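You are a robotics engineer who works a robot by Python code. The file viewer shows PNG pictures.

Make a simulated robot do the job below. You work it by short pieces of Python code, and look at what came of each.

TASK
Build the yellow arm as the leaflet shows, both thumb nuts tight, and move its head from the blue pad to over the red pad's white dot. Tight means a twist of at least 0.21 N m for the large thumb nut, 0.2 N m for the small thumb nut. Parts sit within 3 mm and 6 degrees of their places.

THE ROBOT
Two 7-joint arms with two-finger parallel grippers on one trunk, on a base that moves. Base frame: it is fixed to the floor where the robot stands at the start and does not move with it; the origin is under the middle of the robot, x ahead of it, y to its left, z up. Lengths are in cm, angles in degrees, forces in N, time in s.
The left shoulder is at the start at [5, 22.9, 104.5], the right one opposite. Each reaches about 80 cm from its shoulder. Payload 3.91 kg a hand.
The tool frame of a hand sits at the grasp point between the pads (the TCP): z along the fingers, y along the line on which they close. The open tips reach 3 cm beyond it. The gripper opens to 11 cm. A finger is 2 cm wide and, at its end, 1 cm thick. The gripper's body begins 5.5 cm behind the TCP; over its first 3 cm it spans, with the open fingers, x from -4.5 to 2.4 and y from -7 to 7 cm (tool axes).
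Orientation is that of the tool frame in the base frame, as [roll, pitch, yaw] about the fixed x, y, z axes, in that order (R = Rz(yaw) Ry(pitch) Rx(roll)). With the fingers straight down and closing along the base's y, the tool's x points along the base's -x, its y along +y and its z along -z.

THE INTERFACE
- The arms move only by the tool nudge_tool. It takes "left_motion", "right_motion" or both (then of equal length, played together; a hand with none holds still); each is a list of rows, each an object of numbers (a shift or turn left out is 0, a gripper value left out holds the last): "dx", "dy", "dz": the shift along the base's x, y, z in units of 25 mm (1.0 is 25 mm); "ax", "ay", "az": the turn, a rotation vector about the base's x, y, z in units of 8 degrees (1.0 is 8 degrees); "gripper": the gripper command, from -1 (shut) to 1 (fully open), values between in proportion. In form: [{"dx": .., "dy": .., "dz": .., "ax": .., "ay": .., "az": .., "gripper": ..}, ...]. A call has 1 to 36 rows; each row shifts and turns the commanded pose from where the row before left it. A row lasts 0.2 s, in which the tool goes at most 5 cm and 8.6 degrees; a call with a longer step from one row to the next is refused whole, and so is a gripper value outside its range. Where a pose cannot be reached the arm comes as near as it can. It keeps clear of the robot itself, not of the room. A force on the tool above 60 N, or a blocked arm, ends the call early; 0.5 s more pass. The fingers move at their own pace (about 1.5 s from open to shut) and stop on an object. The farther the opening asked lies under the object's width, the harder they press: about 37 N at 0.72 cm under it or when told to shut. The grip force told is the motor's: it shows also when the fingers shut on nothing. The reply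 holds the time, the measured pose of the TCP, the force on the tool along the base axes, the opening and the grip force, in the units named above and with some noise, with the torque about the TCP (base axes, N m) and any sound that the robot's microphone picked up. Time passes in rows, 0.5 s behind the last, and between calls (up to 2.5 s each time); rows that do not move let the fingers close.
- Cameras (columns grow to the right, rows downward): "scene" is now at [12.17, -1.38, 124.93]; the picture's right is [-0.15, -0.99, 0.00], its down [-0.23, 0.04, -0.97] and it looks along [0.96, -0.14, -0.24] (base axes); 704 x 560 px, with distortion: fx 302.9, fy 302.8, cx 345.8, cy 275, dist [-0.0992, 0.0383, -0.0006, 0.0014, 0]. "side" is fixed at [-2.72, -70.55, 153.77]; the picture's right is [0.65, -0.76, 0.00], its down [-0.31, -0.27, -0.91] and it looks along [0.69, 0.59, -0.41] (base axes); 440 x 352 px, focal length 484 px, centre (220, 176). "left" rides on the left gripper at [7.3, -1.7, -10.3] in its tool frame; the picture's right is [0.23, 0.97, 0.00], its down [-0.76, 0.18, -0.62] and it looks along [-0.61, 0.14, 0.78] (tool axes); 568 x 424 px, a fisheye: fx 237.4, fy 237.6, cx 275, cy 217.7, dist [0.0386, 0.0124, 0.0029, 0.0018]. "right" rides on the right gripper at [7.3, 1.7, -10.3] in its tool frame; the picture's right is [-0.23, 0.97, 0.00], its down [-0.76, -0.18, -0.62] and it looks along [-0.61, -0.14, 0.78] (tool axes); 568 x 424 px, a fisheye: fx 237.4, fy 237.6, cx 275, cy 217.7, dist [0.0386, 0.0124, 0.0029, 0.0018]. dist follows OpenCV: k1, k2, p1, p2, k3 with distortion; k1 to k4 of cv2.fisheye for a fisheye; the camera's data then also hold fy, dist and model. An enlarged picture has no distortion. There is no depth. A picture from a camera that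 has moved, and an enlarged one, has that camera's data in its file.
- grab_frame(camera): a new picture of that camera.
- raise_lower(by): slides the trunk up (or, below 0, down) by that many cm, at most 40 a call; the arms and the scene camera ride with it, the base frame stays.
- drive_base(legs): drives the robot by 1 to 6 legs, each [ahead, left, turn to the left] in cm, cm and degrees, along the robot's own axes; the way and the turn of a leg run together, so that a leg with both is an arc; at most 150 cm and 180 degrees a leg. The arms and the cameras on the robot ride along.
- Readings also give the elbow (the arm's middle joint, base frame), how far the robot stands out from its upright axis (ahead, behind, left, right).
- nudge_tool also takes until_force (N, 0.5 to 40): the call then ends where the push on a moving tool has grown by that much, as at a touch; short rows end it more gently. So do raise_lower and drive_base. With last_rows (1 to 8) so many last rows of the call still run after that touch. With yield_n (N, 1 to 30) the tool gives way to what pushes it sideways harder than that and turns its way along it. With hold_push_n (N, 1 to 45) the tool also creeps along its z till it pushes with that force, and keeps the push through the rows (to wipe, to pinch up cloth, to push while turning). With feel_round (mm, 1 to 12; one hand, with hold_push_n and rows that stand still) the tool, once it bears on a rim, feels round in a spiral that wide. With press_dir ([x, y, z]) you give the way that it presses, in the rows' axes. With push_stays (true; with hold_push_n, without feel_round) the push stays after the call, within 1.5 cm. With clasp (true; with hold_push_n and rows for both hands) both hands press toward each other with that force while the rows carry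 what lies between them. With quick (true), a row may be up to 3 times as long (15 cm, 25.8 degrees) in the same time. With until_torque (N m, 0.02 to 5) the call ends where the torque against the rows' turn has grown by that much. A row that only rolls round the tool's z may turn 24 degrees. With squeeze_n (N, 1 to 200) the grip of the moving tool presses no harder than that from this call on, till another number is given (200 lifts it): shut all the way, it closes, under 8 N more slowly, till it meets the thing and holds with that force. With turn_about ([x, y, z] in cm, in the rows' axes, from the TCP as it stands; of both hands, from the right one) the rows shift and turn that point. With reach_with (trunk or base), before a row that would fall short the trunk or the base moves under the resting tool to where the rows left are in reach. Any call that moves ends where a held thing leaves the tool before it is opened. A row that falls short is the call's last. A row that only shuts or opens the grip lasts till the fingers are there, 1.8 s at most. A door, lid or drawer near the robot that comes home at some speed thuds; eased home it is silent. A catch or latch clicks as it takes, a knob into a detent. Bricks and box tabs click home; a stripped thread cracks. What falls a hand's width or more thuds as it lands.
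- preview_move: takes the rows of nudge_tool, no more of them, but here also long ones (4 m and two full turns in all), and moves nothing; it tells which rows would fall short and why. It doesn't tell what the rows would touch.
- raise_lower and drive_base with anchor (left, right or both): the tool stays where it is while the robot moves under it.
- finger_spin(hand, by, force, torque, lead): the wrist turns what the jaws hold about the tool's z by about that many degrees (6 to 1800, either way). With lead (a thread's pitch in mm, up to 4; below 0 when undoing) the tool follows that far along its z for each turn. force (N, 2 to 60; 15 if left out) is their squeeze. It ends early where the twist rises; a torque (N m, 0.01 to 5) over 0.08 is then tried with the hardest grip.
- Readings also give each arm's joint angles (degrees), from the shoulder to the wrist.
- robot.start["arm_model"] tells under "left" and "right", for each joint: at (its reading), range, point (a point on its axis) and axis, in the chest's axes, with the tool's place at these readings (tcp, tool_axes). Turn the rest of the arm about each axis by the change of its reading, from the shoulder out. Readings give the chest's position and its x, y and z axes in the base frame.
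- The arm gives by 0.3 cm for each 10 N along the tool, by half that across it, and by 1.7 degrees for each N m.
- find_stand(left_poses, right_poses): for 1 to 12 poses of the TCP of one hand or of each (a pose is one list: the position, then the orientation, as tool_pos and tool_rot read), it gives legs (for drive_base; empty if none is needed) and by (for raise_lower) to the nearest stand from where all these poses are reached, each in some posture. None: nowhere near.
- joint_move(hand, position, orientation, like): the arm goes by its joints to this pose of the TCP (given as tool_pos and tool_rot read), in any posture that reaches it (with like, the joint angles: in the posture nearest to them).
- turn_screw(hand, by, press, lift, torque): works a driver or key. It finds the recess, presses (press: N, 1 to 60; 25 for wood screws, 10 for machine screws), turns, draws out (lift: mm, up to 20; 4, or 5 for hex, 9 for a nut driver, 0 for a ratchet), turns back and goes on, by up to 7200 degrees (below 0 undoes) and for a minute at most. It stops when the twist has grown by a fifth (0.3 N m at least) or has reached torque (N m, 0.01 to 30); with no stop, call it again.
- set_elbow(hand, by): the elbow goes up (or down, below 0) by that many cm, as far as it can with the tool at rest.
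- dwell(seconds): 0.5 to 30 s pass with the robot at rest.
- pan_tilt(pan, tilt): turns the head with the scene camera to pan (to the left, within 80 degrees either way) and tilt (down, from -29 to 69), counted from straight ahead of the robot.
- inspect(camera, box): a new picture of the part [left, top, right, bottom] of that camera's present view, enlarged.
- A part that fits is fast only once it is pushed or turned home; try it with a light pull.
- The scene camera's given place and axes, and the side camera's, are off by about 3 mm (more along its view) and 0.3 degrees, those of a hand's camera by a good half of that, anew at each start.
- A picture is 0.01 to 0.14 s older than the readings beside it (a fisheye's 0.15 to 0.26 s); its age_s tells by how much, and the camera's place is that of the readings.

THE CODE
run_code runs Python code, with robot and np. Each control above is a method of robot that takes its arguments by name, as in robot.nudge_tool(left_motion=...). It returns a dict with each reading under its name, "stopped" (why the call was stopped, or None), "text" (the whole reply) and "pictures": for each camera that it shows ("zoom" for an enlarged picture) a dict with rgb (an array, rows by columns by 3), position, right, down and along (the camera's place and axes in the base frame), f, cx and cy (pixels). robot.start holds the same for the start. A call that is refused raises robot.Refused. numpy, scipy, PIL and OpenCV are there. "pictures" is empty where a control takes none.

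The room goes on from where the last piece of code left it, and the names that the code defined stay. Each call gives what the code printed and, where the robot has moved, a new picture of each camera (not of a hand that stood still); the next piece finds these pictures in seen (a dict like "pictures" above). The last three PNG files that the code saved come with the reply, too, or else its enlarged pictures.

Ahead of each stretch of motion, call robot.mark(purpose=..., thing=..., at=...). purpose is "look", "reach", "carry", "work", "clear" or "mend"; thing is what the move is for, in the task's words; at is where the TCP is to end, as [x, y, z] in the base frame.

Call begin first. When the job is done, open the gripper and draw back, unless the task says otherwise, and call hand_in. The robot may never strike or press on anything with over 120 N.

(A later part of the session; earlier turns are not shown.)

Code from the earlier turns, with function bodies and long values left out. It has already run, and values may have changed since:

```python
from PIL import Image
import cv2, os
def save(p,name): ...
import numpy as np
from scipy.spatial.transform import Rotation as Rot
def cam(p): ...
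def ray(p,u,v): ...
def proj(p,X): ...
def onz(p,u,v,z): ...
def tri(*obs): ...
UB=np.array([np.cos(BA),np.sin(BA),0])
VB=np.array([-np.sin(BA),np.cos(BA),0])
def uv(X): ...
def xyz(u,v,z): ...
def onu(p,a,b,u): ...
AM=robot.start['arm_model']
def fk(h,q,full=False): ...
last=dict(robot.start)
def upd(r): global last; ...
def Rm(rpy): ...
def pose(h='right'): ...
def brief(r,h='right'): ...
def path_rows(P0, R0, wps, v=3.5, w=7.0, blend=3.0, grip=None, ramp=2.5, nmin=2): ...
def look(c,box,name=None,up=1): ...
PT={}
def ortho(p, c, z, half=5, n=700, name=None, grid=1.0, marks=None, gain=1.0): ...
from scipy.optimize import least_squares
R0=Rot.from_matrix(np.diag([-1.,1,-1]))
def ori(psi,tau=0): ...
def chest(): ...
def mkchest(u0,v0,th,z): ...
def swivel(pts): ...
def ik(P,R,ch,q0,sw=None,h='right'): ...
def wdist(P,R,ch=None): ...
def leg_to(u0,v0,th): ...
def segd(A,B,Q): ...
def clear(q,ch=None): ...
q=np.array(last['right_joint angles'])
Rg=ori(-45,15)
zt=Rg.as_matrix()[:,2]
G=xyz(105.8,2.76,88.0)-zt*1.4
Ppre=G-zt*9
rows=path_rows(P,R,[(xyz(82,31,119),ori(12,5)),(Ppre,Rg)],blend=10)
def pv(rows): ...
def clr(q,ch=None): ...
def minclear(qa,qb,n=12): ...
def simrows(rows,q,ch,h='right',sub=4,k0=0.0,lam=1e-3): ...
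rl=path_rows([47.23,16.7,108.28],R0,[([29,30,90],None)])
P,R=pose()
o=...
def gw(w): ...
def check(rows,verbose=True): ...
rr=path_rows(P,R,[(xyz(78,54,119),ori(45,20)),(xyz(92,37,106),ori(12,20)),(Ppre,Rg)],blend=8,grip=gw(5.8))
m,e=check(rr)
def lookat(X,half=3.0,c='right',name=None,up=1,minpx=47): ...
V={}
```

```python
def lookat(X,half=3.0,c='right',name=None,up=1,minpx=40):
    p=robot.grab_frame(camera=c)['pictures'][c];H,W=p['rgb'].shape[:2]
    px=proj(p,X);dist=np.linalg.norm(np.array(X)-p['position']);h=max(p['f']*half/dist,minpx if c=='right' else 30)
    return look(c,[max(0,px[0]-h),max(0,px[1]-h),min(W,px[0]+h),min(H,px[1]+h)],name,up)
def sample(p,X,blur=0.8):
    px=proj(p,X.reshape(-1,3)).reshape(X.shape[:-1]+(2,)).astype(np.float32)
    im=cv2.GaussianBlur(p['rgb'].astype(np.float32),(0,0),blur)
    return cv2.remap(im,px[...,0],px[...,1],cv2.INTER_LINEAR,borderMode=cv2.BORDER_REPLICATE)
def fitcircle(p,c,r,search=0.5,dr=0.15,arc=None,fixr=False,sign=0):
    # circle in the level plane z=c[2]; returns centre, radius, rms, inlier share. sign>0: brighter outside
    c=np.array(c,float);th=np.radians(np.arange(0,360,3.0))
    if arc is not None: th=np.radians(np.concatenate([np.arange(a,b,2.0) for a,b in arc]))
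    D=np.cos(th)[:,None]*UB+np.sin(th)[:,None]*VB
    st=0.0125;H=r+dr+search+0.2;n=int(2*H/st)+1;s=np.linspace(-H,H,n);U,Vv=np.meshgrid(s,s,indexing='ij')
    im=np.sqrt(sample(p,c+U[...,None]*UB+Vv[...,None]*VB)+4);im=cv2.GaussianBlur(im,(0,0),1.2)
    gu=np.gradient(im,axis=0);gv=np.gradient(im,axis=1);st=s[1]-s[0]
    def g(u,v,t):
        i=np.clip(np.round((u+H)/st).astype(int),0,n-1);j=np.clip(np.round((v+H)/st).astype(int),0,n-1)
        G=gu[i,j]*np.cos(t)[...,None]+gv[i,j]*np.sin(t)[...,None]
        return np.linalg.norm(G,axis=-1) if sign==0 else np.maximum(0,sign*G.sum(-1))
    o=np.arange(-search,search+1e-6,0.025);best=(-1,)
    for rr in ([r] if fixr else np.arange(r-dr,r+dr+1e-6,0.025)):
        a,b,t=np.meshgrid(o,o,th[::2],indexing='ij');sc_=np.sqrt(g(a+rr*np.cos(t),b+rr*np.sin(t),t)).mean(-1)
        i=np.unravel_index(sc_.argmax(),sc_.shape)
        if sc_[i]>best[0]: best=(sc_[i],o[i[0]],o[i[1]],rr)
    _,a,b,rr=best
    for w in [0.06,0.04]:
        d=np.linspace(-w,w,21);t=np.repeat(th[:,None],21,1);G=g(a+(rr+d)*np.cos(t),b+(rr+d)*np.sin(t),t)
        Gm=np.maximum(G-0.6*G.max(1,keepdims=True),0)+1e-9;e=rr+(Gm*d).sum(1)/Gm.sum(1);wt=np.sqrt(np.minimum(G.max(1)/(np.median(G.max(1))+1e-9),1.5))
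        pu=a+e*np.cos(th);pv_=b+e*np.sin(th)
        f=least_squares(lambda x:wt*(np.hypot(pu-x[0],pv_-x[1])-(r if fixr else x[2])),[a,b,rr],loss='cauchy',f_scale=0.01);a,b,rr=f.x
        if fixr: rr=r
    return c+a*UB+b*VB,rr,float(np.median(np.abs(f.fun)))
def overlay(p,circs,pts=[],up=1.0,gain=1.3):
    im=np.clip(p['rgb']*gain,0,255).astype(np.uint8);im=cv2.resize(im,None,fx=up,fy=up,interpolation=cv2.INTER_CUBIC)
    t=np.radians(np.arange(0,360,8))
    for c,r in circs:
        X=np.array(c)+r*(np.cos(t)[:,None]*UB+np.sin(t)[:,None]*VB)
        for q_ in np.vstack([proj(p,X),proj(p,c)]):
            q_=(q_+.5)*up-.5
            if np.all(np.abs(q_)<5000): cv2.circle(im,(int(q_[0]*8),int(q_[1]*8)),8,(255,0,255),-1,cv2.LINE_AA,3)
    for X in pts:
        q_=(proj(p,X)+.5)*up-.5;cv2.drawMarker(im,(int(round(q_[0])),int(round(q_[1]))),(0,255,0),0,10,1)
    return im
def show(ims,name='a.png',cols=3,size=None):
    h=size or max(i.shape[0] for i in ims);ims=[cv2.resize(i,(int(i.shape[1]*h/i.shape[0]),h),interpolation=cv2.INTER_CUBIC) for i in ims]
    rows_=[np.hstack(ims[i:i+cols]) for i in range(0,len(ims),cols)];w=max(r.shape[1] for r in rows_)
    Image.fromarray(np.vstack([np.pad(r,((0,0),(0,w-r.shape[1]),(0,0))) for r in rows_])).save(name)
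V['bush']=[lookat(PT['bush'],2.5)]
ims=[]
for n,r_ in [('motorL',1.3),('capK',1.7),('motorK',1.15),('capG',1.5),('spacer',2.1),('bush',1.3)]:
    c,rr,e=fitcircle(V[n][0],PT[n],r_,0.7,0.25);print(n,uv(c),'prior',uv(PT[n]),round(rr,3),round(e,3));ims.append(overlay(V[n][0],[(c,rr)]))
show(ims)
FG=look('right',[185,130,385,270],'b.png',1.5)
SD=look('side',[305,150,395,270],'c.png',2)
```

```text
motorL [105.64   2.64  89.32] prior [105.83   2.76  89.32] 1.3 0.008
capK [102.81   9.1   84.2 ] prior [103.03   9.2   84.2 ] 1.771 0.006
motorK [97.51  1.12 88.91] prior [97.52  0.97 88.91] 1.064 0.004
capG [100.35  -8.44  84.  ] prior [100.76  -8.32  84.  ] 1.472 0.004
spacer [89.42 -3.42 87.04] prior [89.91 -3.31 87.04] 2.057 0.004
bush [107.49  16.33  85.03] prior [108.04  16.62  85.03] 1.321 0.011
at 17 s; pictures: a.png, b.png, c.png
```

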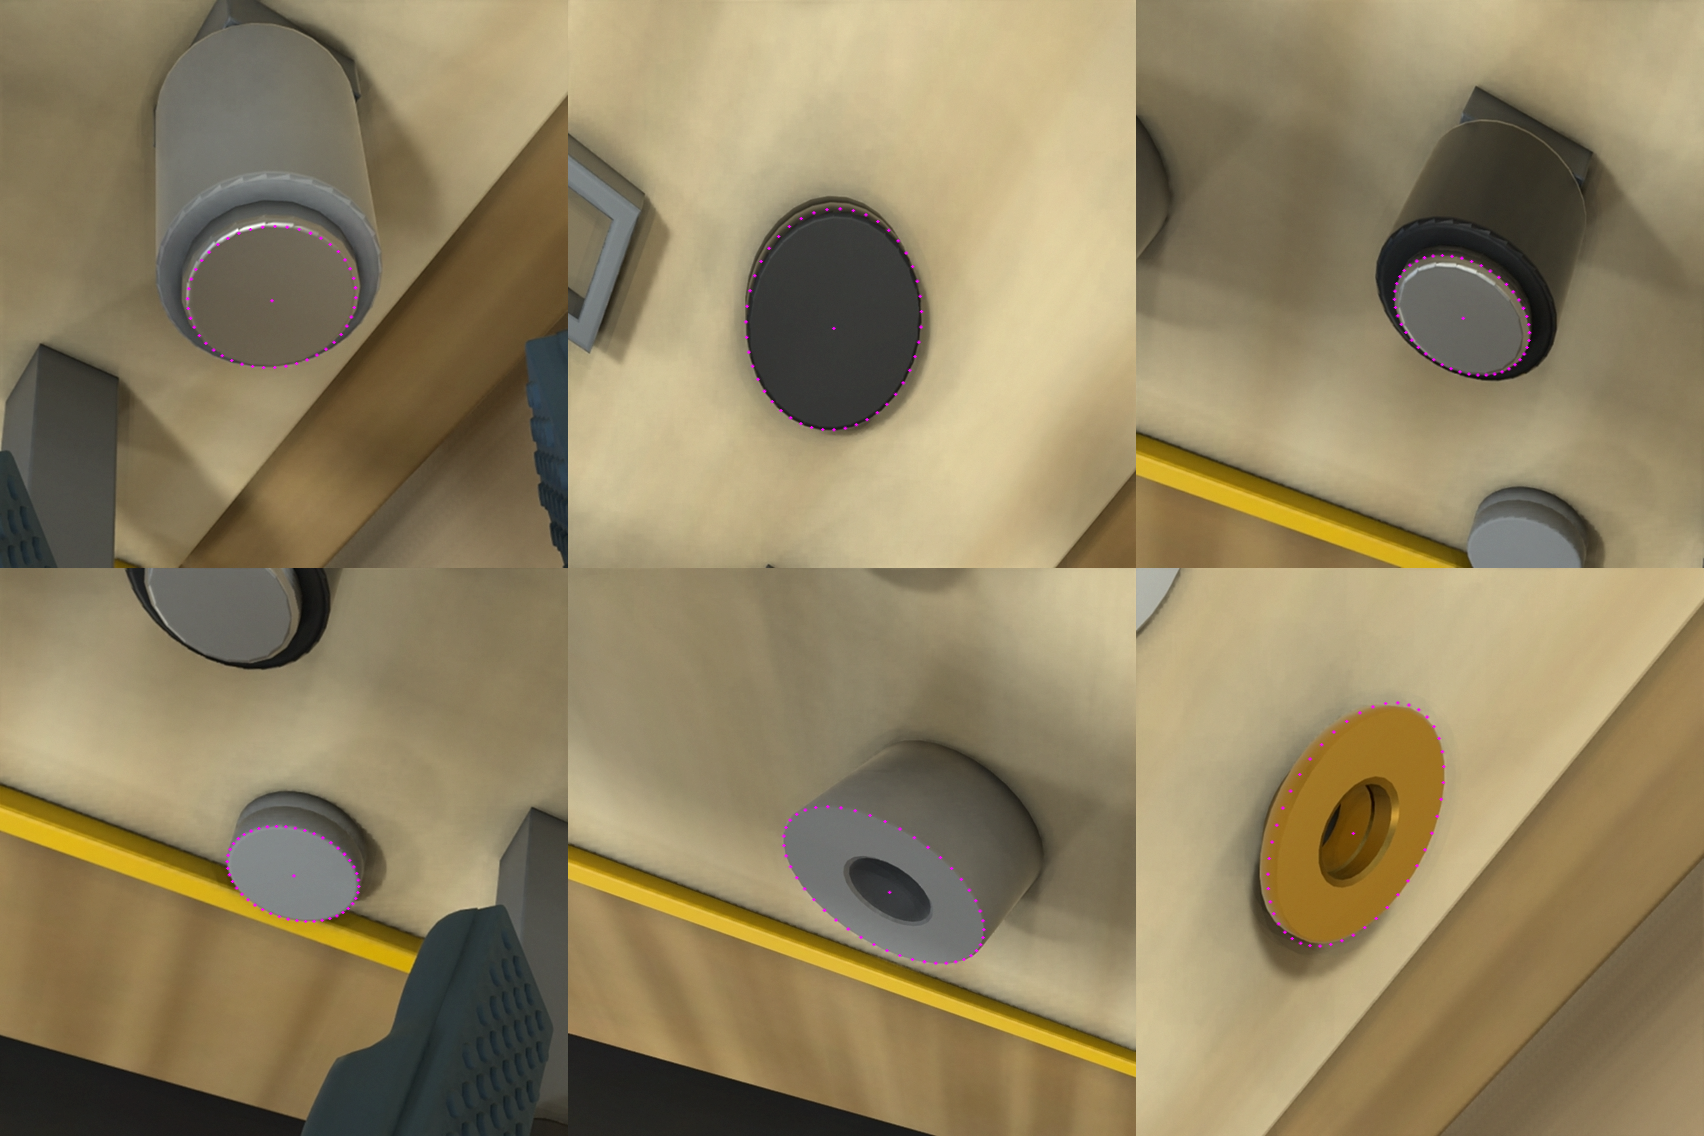

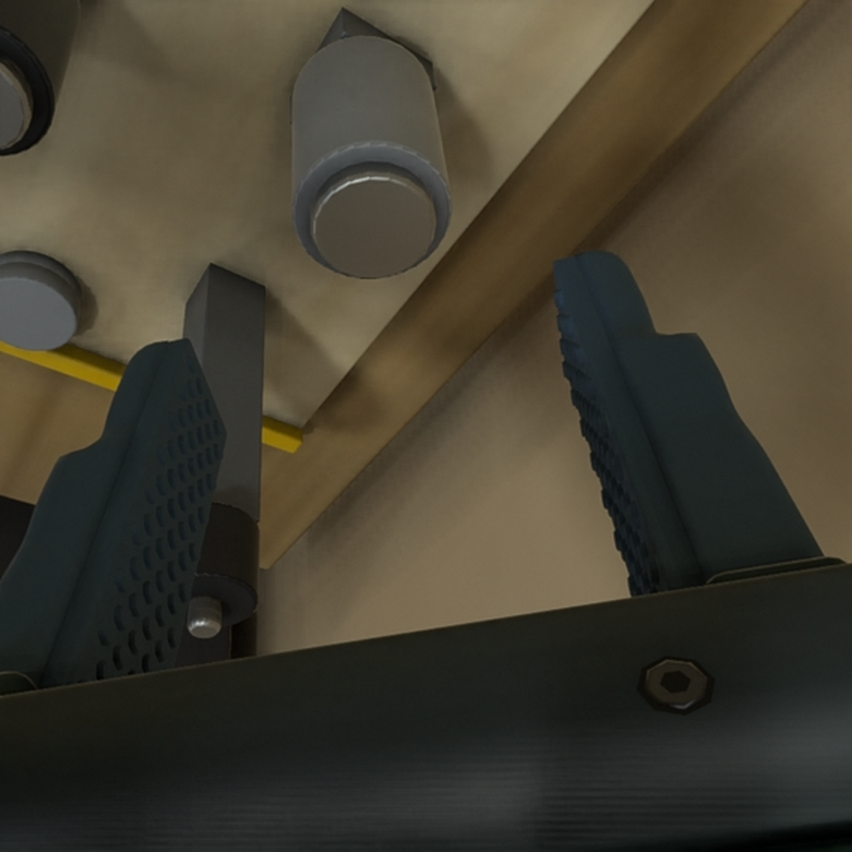

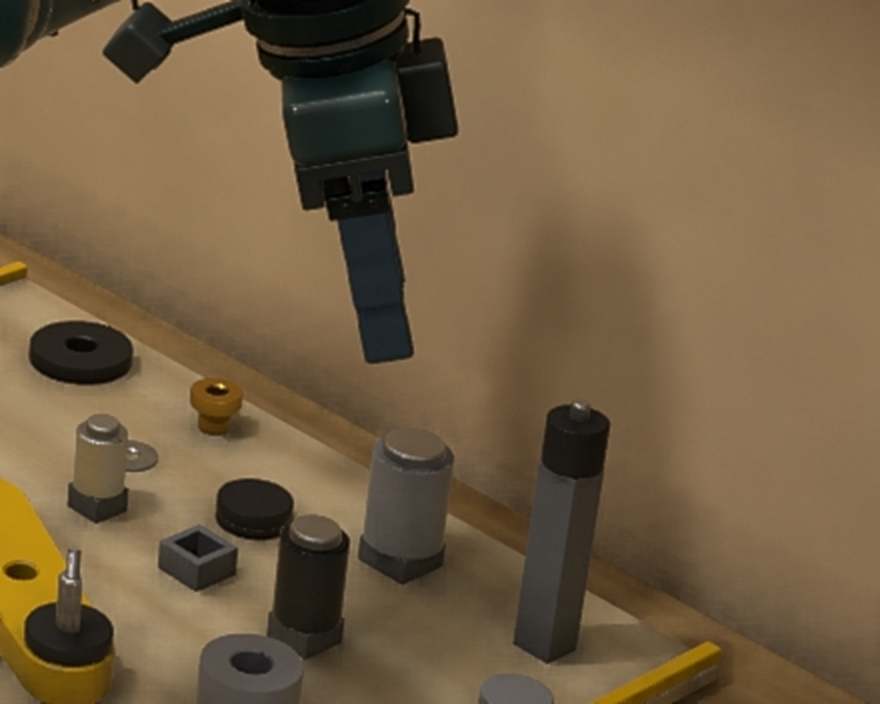

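```python
P,R=pose();Tm=R.as_matrix()
print('cam in tool',Tm.T@(FG['position']-P),[ (Tm.T@FG[k]).round(4)*1000 for k in ['right','down','along']])
w=last['right_width']/2
tips=[P+Tm@np.array([x,y,3]) for x in (1,-1) for y in (-w,w,-w-1,w+1)]+[P+Tm@np.array([x,y,z]) for x in (1,) for y in (-w,w) for z in (2,1,0,-1)]
F1=lookat(P+Tm@np.array([0,-w,2.5]),1.5);F2=lookat(P+Tm@np.array([0,w,2.5]),1.5)
show([overlay(F1,[],tips,1.4,2),overlay(F2,[],tips,1.4,2)])
```

```text
cam in tool [  7.38   1.68 -10.13] [array([-227.6,  973.7,    0.1]), array([-761.1, -177.8, -623.8]), array([-607.4, -142.1,  781.7])]
at 17 s; pictures: a.png
```

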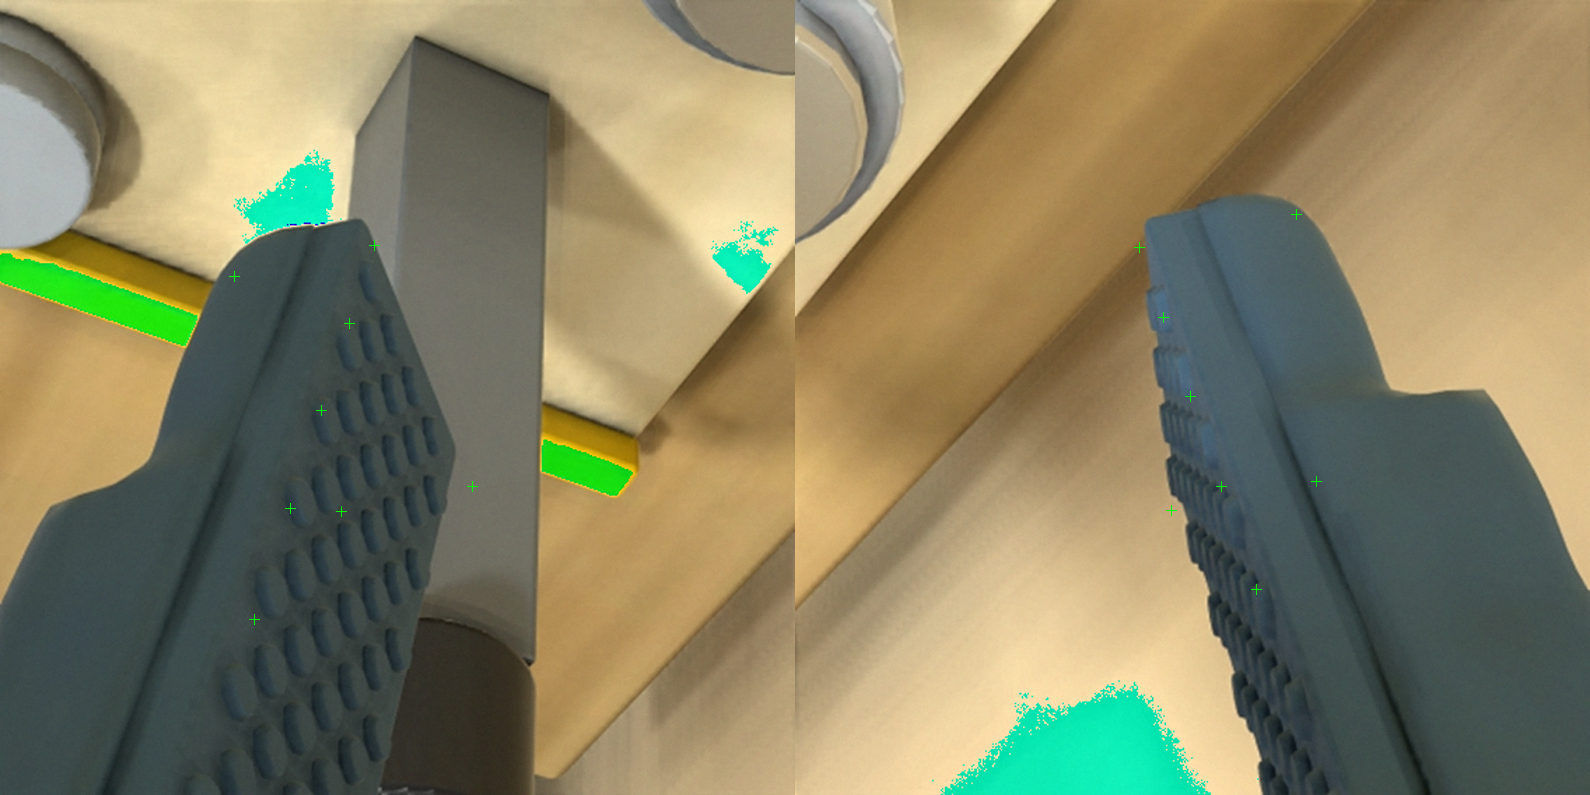

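```python
def overlay(p,circs,pts=[],up=1.0,gain=1.3):
    im=np.clip(p['rgb'].astype(float)*gain,0,255).astype(np.uint8);im=cv2.resize(im,None,fx=up,fy=up,interpolation=cv2.INTER_CUBIC)
    t=np.radians(np.arange(0,360,8))
    for c,r in circs:
        X=np.array(c)+r*(np.cos(t)[:,None]*UB+np.sin(t)[:,None]*VB)
        for q_ in np.vstack([proj(p,X),proj(p,c)]):
            q_=(q_+.5)*up-.5
            if np.all(np.abs(q_)<5000): cv2.circle(im,(int(q_[0]*8),int(q_[1]*8)),8,(255,0,255),-1,cv2.LINE_AA,3)
    for X in pts:
        q_=(proj(p,X)+.5)*up-.5
        if np.all(np.abs(q_)<5000): cv2.drawMarker(im,(int(round(q_[0])),int(round(q_[1]))),(0,255,0),0,10,1)
    return im
CMD=[Ppre.copy(),Rg]   # commanded pose, as I keep track of it
LOG=[]
def rows_end(rows,P,R):
    P=np.array(P,float)
    for r in rows:
        P=P+2.5*np.array([r.get('dx',0),r.get('dy',0),r.get('dz',0)]);R=Rot.from_rotvec(np.radians(8*np.array([r.get('ax',0),r.get('ay',0),r.get('az',0)])))*R
    return P,R
def campic(): return robot.grab_frame(camera='right')['pictures']['right']
def note(r,verbose=True):
    upd(r);P,R=pose();p=campic();Tm=CMD[1].as_matrix()
    LOG.append(dict(cmd=CMD[0].copy(),cmdR=CMD[1],P=P,R=R,cam=cam(p),F=np.array(r['right_wrist_force'])))
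    if verbose:
        print('t',r['clock'],'uv',uv(P),'meas-cmd',uv(P-CMD[0]),'rot err',uv(np.degrees((R*CMD[1].inv()).as_rotvec())),'cam-cmd(tool)',Tm.T@(p['position']-CMD[0]),'F',uv(r['right_wrist_force']),'M',uv(r['right_moment']),'w',r['right_width'],'gf',r['right_finger_force'])
        print('   q',r['right_joint angles'],'elbow',uv(r['right_elbow']),'chest z',r['chest position'][2],'stopped:',r['stopped'])
        known=('clock','left','right_','right joints','trunk','robot x','stands','chest','head')
        for l in r['text'].split('\n'):
            if not l.startswith(known): print('   >>',l)
def run(rows,**kw):
    r=robot.nudge_tool(right_motion=rows,**kw)
    CMD[0],CMD[1]=rows_end(rows,*CMD)
    if r['stopped'] or any(k in kw for k in ('hold_push_n','yield_n')):
        upd(r);note(r);CMD[0],CMD[1]=pose()[0],CMD[1]
    else: note(r)
    return r
def go(wps,grip=None,v=3.5,w=7,blend=3,chk=True,**kw):
    rows=path_rows(CMD[0],CMD[1],wps,v=v,w=w,blend=blend,grip=grip)
    if chk:
        m,e=check(rows)
        assert pv(rows),'preview'
        assert min(m.values())>(1.0 if chk is True else chk),'clearance'
    return run(rows,**kw)
M0,_,_=fitcircle(V['motorL'][0],PT['motorL'],1.3,0.7,0.25)
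G=np.array([M0[0],M0[1],87.7])-zt*1.7
r=go([(G,Rg)],v=2.5)
V['motorL'].append(lookat(M0,2.5));V['capK'].append(lookat(PT['capK'],2.5));V['motorK'].append(lookat(PT['motorK'],2.5));V['spacer'].append(lookat(PT['spacer'],3))
def fits(n,c,r_,search=0.4,dr=0.1,**kw):
    ims=[];obs=[]
    for p in V[n]:
        cc,rr,e=fitcircle(p,c,r_,search,dr,**kw);print(' ',n,uv(cc),round(rr,3),round(e,3));ims.append(overlay(p,[(cc,rr)]));obs.append((p,*proj(p,cc)))
    if len(obs)>1: X,e=tri(*obs);print('  tri',uv(X),e)
    return ims
show(fits('motorL',M0,1.3)+fits('spacer',xyz(89.42,-3.42,87.04),2.05),cols=2)
```

```text
rows 7 clear {'leaf': 21.1, 'wall': 3.9, 'left': 52.2, 'shelf': 17.3} maxerr 0.0 q end [ 122.  114. -122.   36. -107.   68. -135.]
preview: every row is in reach
t 18.7 uv [105.39   2.89  89.29] meas-cmd [ 0.06 -0.06 -0.05] rot err [-0.14 -0.14  0.  ] cam-cmd(tool) [  7.26   1.77 -10.3 ] F [0.63 0.36 0.  ] M [ 0.01  0.01 -0.01] w 5.76 gf 0.1
   q [120.6, 112.9, -122.9, 36.2, -104.2, 67.2, -134.6] elbow [ 72.66  10.1  113.85] chest z 120.03 stopped: None
  motorL [105.64   2.64  89.32] 1.301 0.008
  motorL [105.57   2.78  89.32] 1.283 0.006
  tri [105.79   2.45  89.  ] [0.01, 0.01]
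  spacer [89.42 -3.43 87.04] 2.058 0.004
  spacer [89.37 -3.46 87.04] 2.066 0.002
  tri [89.45 -3.35 87.12] [0.01, 0.01]
at 19 s; pictures: scene, right, side, a.png
```

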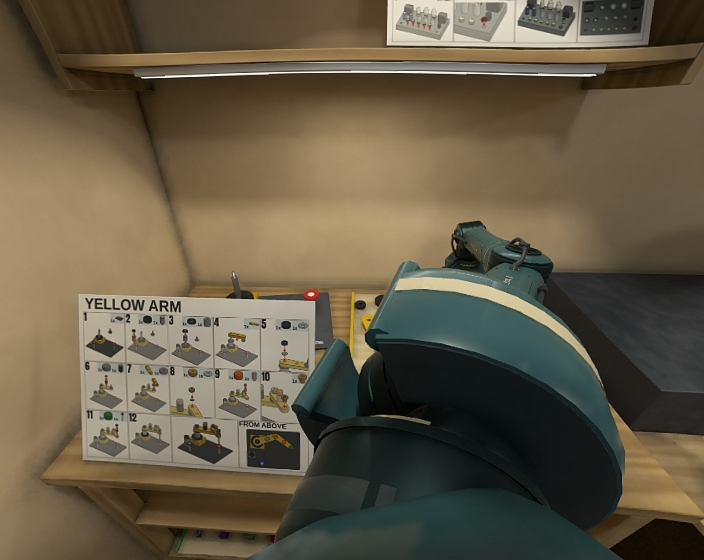

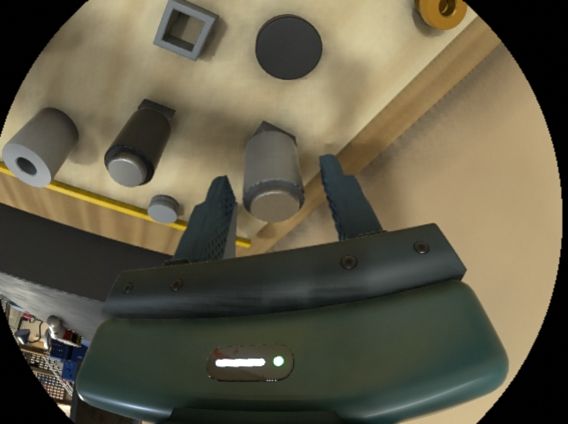

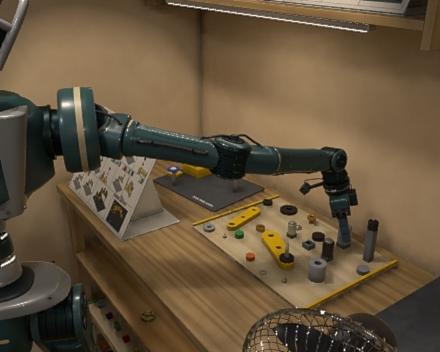

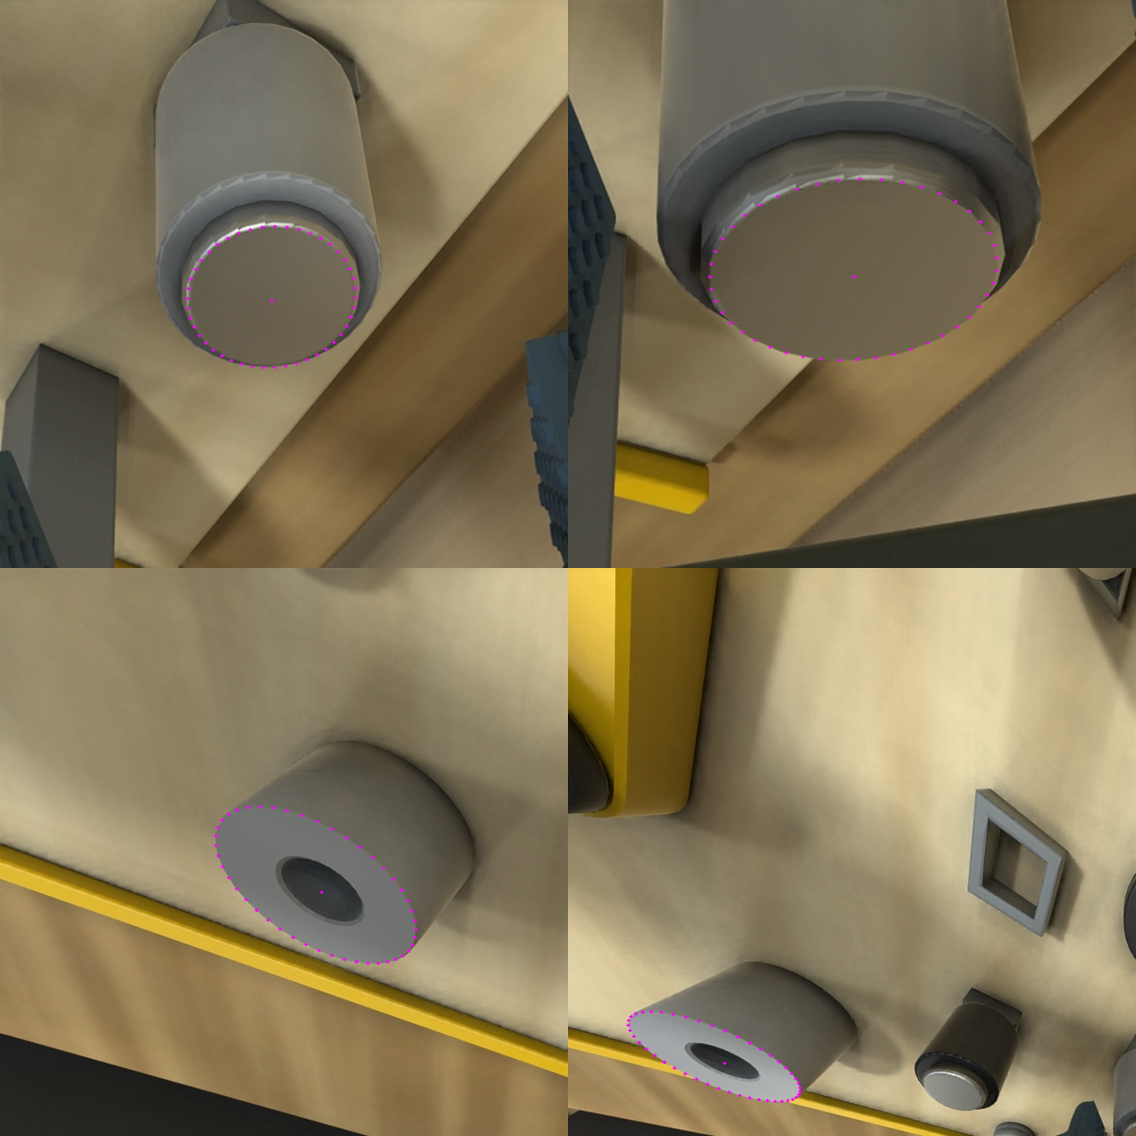

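```python
robot.mark(purpose='carry',thing='large grey motor',at=list(xyz(91.8,68.3,89.3)))
rows=[dict(gripper=-1.0)]+path_rows(CMD[0],CMD[1],[(CMD[0]+[0,0,4.5],None)],v=1.5)
r=run(rows)
Hm=[lookat(CMD[0]+[0,0,-3],4)]
SD=look('side',[320,180,375,255],'b.png',2)
show([overlay(Hm[0],[])])
```

```text
t 21.5 uv [105.23   2.85  93.8 ] meas-cmd [-0.11 -0.1  -0.04] rot err [-0.07 -0.07  0.  ] cam-cmd(tool) [  7.23   1.57 -10.25] F [ 0.02 -0.51 -1.7 ] M [ 0.03 -0.   -0.01] w 3.48 gf 37.1
   q [109.1, 114.2, -109.3, 42.3, -104.9, 72.5, -132.9] elbow [ 71.88   8.57 116.2 ] chest z 120.03 stopped: None
at 22 s; pictures: scene, right, side, b.png, a.png
```

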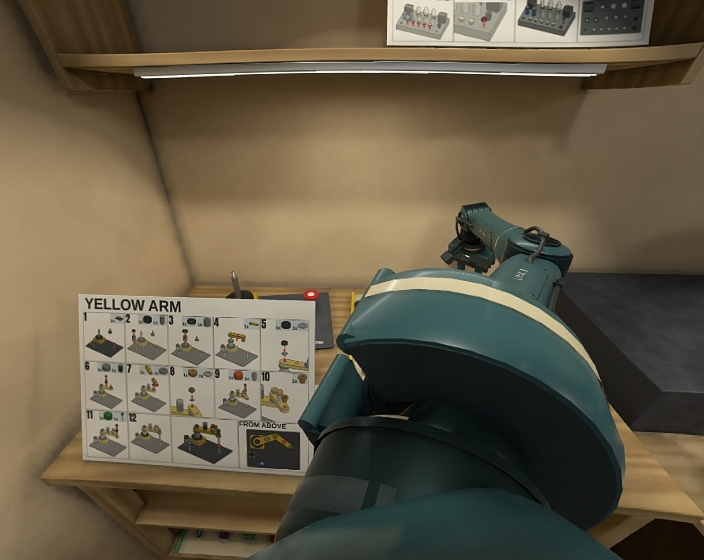

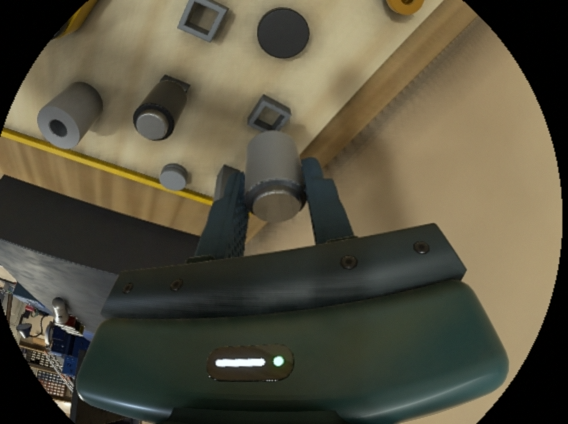

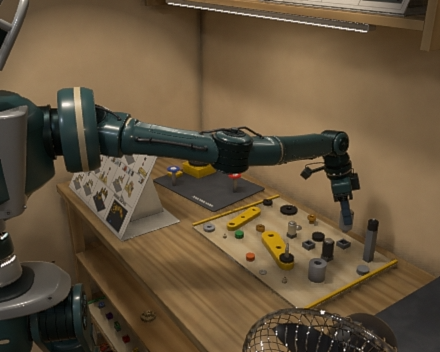

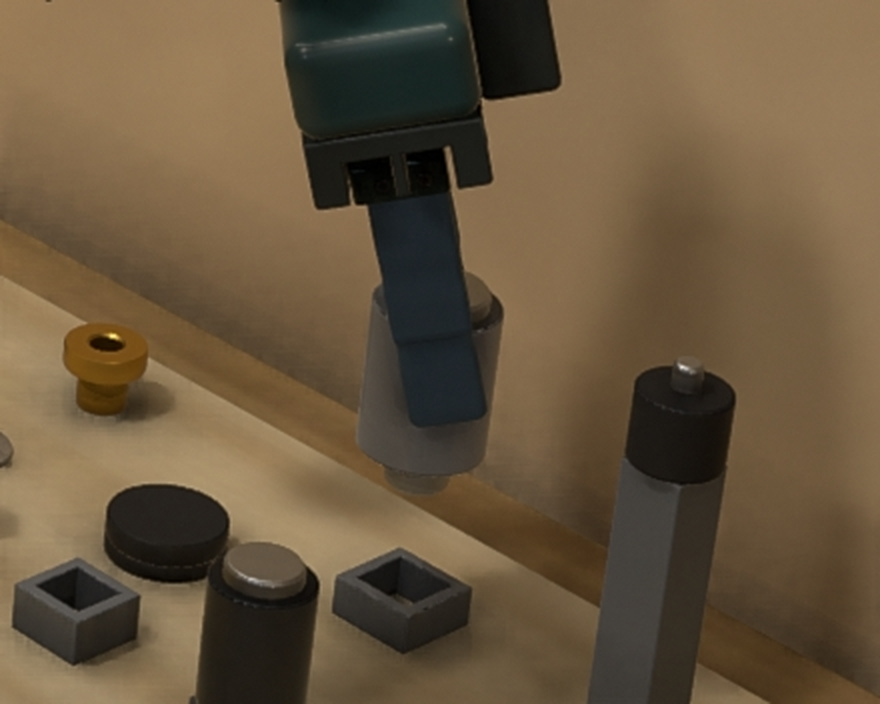

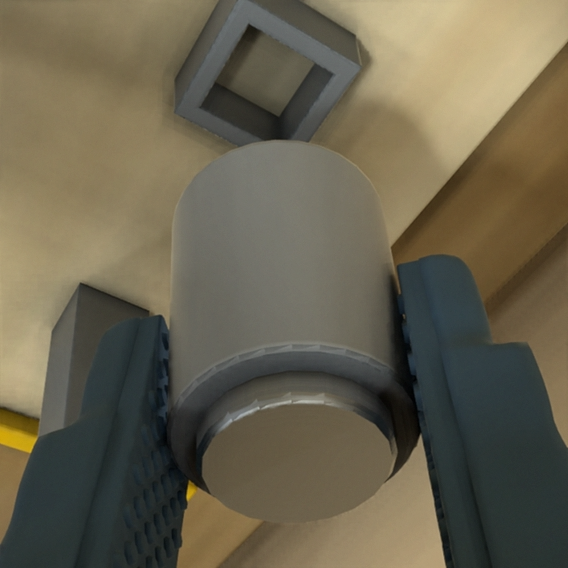

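```python
CAMOFF=np.array([7.29,1.68,-10.28])
CAMR=np.array([[-.2276,.9737,0],[-.7611,-.1778,-.6238],[-.6074,-.1421,.7817]]).T
u_,_,vt=np.linalg.svd(CAMR);CAMR=u_@vt
def toolpose(p=None):
    p=p or campic();M=np.array([p['right'],p['down'],p['along']]).T;u_,_,vt=np.linalg.svd(M@CAMR.T);Tm=u_@vt
    return p['position']-Tm@CAMOFF,Rot.from_matrix(Tm)
def intool(X,p=None):
    P,R=toolpose(p);return R.inv().apply(np.array(X)-P)
def fromtool(x,p=None):
    P,R=toolpose(p);return P+R.apply(np.array(x))
p=Hm[0];top0=xyz(105.75,2.5,89.05)
ht=fromtool(intool(top0,V['motorL'][1]),p)
c,rr,e=fitcircle(p,ht,1.325,0.3,0.05);print('top',uv(ht),uv(c),rr,e,intool(c,p))
cb,rb,e=fitcircle(p,c-[0,0,5.0],1.78,0.4,0.0,arc=[(65,205)],fixr=True);print('bottom',uv(cb),rb,e,intool(cb,p))
show([overlay(p,[(c,rr),(cb,rb)],up=1.5)])
HELD=dict(top=intool(c,p),bot=intool(cb,p))
r=go([(xyz(97,25,98.5),ori(-10,15)),(xyz(93.5,63,99),ori(15,15))],blend=10)
```

```text
top [105.63   2.34  93.5 ] [105.73   2.39  93.5 ] 1.3317400553306662 0.006756617604616006 [-0.48 -0.05  0.49]
bottom [105.67   2.53  88.5 ] 1.78 0.003400426159668323 [ 0.97 -0.01  5.27]
rows 21 clear {'leaf': 5.8, 'wall': 4.0, 'left': 15.3, 'shelf': 12.5} maxerr 0.0 q end [  98.   63. -108.   68.  -96.   74. -118.]
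preview: every row is in reach
t 26.2 uv [93.5  62.83 98.96] meas-cmd [ 0.   -0.17 -0.04] rot err [0.07 0.12 0.13] cam-cmd(tool) [  7.22   1.47 -10.3 ] F [-0.19  0.78 -2.5 ] M [0.07 0.01 0.  ] w 3.48 gf 37.1
   q [99.8, 62.6, -111.4, 67.8, -94.3, 72.4, -118.2] elbow [ 78.71  33.56 122.12] chest z 120.25 stopped: None
at 26 s; pictures: scene, right, side, a.png
```

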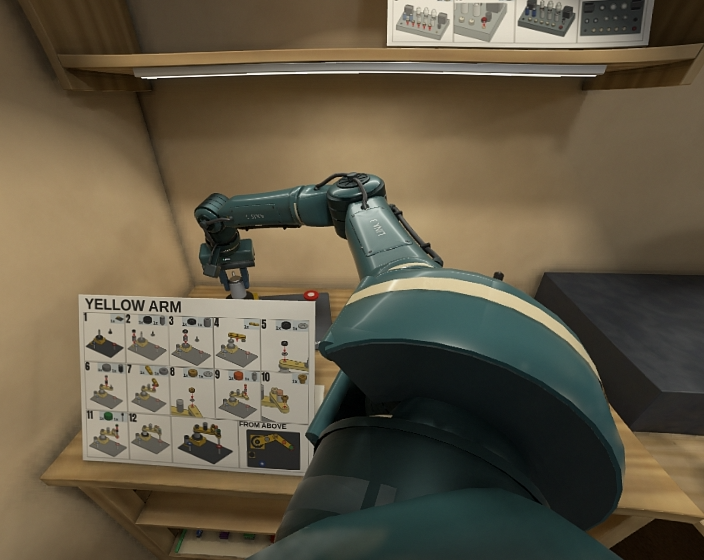

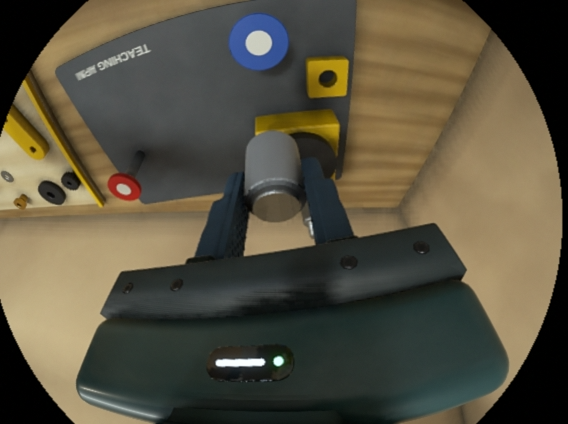

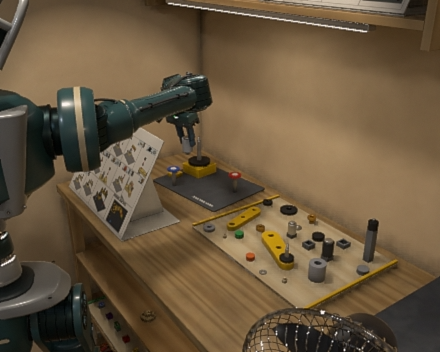

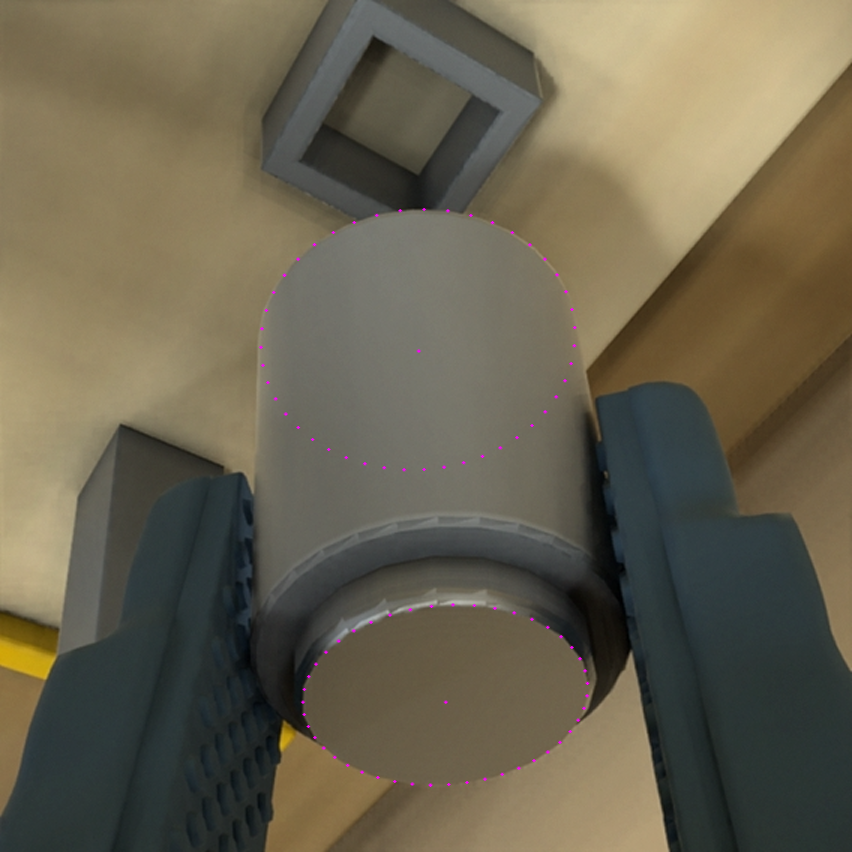

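```python
PT['socket']=xyz(92.05,68.3,83.8);PT['blue']=xyz(87.8,61.5,88.8);PT['red']=xyz(101.9,46.1,88.8)
for n in ['socket','blue','red']: V[n]=[lookat(PT[n],2.6)]
ims=fits('socket',PT['socket'],0.85,0.7,0.15)+fits('blue',PT['blue'],0.8,0.7,0.15)+fits('red',PT['red'],0.8,0.7,0.15)
show(ims)
```

```text
socket [92.03 69.02 83.8 ] 0.933 0.002
  blue [87.7  62.06 88.8 ] 0.92 0.001
  red [102.02  46.02  88.8 ] 0.922 0.002
at 26 s; pictures: a.png
```

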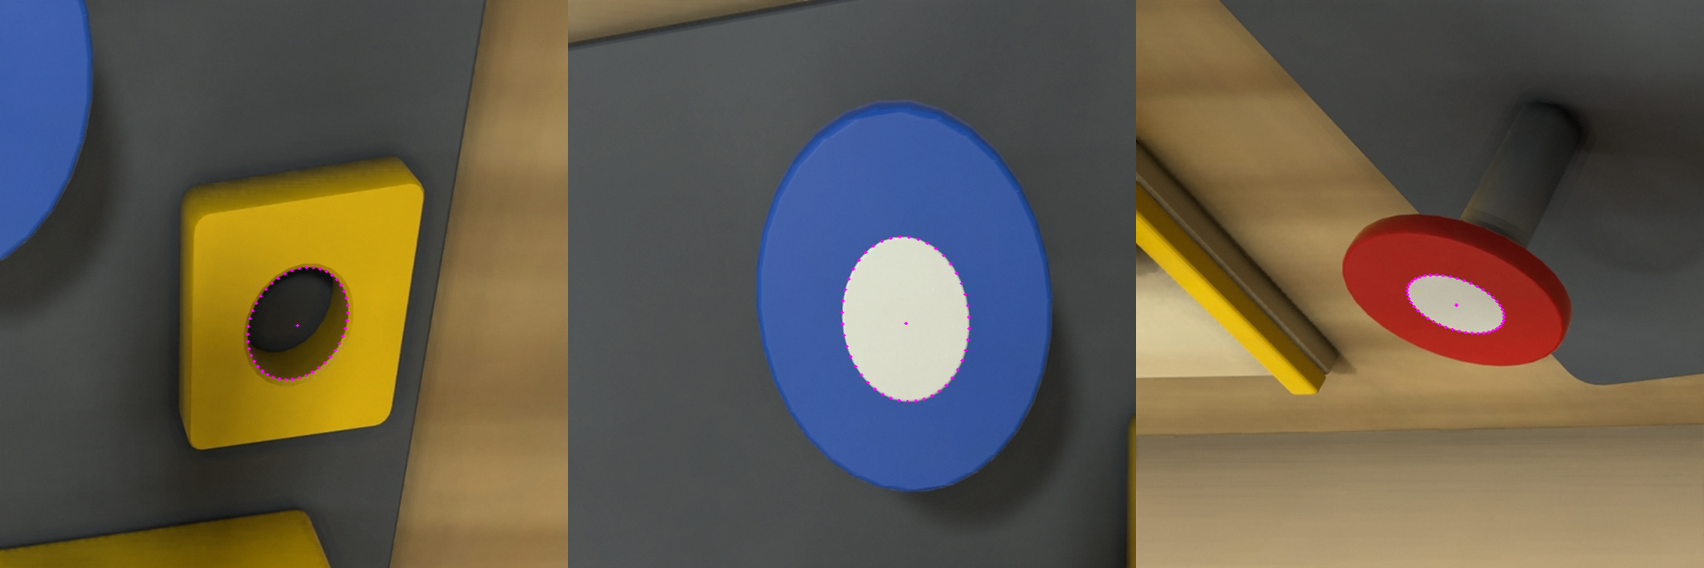

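```python
def tcp_for(x_tool,X,R): return np.array(X)-R.apply(np.array(x_tool))
Rp=ori(15,15)
T=tcp_for(HELD['top'],xyz(91.95,68.95,92.3),Rp)
r=go([(xyz(92.3,68.3,96.5),Rp),(T,Rp)],v=2.5)
V['socket'].append(lookat(PT['socket'],2.6));V['blue'].append(lookat(PT['blue'],2.6));V['red'].append(lookat(PT['red'],2.6))
ims=fits('socket',xyz(92.03,69.02,83.8),0.93,0.5,0.06)+fits('blue',xyz(87.7,62.06,88.8),0.92,0.6,0.06)+fits('red',xyz(102.02,46.02,88.8),0.92,0.9,0.06)
show(ims,cols=2)
print('held axis',uv(fromtool(HELD['top'])))
```

```text
rows 7 clear {'leaf': 4.5, 'wall': 17.7, 'left': 9.5, 'shelf': 11.8} maxerr 0.0 q end [  90.   50. -111.   55.  -91.   65. -117.]
preview: every row is in reach
t 27.9 uv [91.32 68.76 92.47] meas-cmd [-0.05 -0.09 -0.18] rot err [-0.03  0.1   0.1 ] cam-cmd(tool) [  7.37   1.56 -10.18] F [-0.34 -0.29 -0.9 ] M [ 0.01  0.   -0.03] w 3.48 gf 36.9
   q [89.3, 49.9, -110.2, 54.9, -92.1, 65.5, -116.6] elbow [ 76.54  40.28 119.43] chest z 120.25 stopped: None
  socket [92.03 69.02 83.8 ] 0.933 0.002
  socket [91.74 68.8  83.8 ] 0.915 0.002
  tri [91.93 68.92 83.73] [0.16, 0.16]
  blue [87.7  62.06 88.8 ] 0.92 0.001
  blue [87.43 61.99 88.8 ] 0.897 0.001
  tri [87.6  62.   88.72] [0.13, 0.13]
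  red [102.02  46.02  88.8 ] 0.922 0.002
  red [101.31  46.21  88.8 ] 0.909 0.004
  tri [102.04  45.73  88.54] [0.23, 0.23]
held axis [91.93 68.84 92.19]
at 28 s; pictures: scene, right, side, a.png
```

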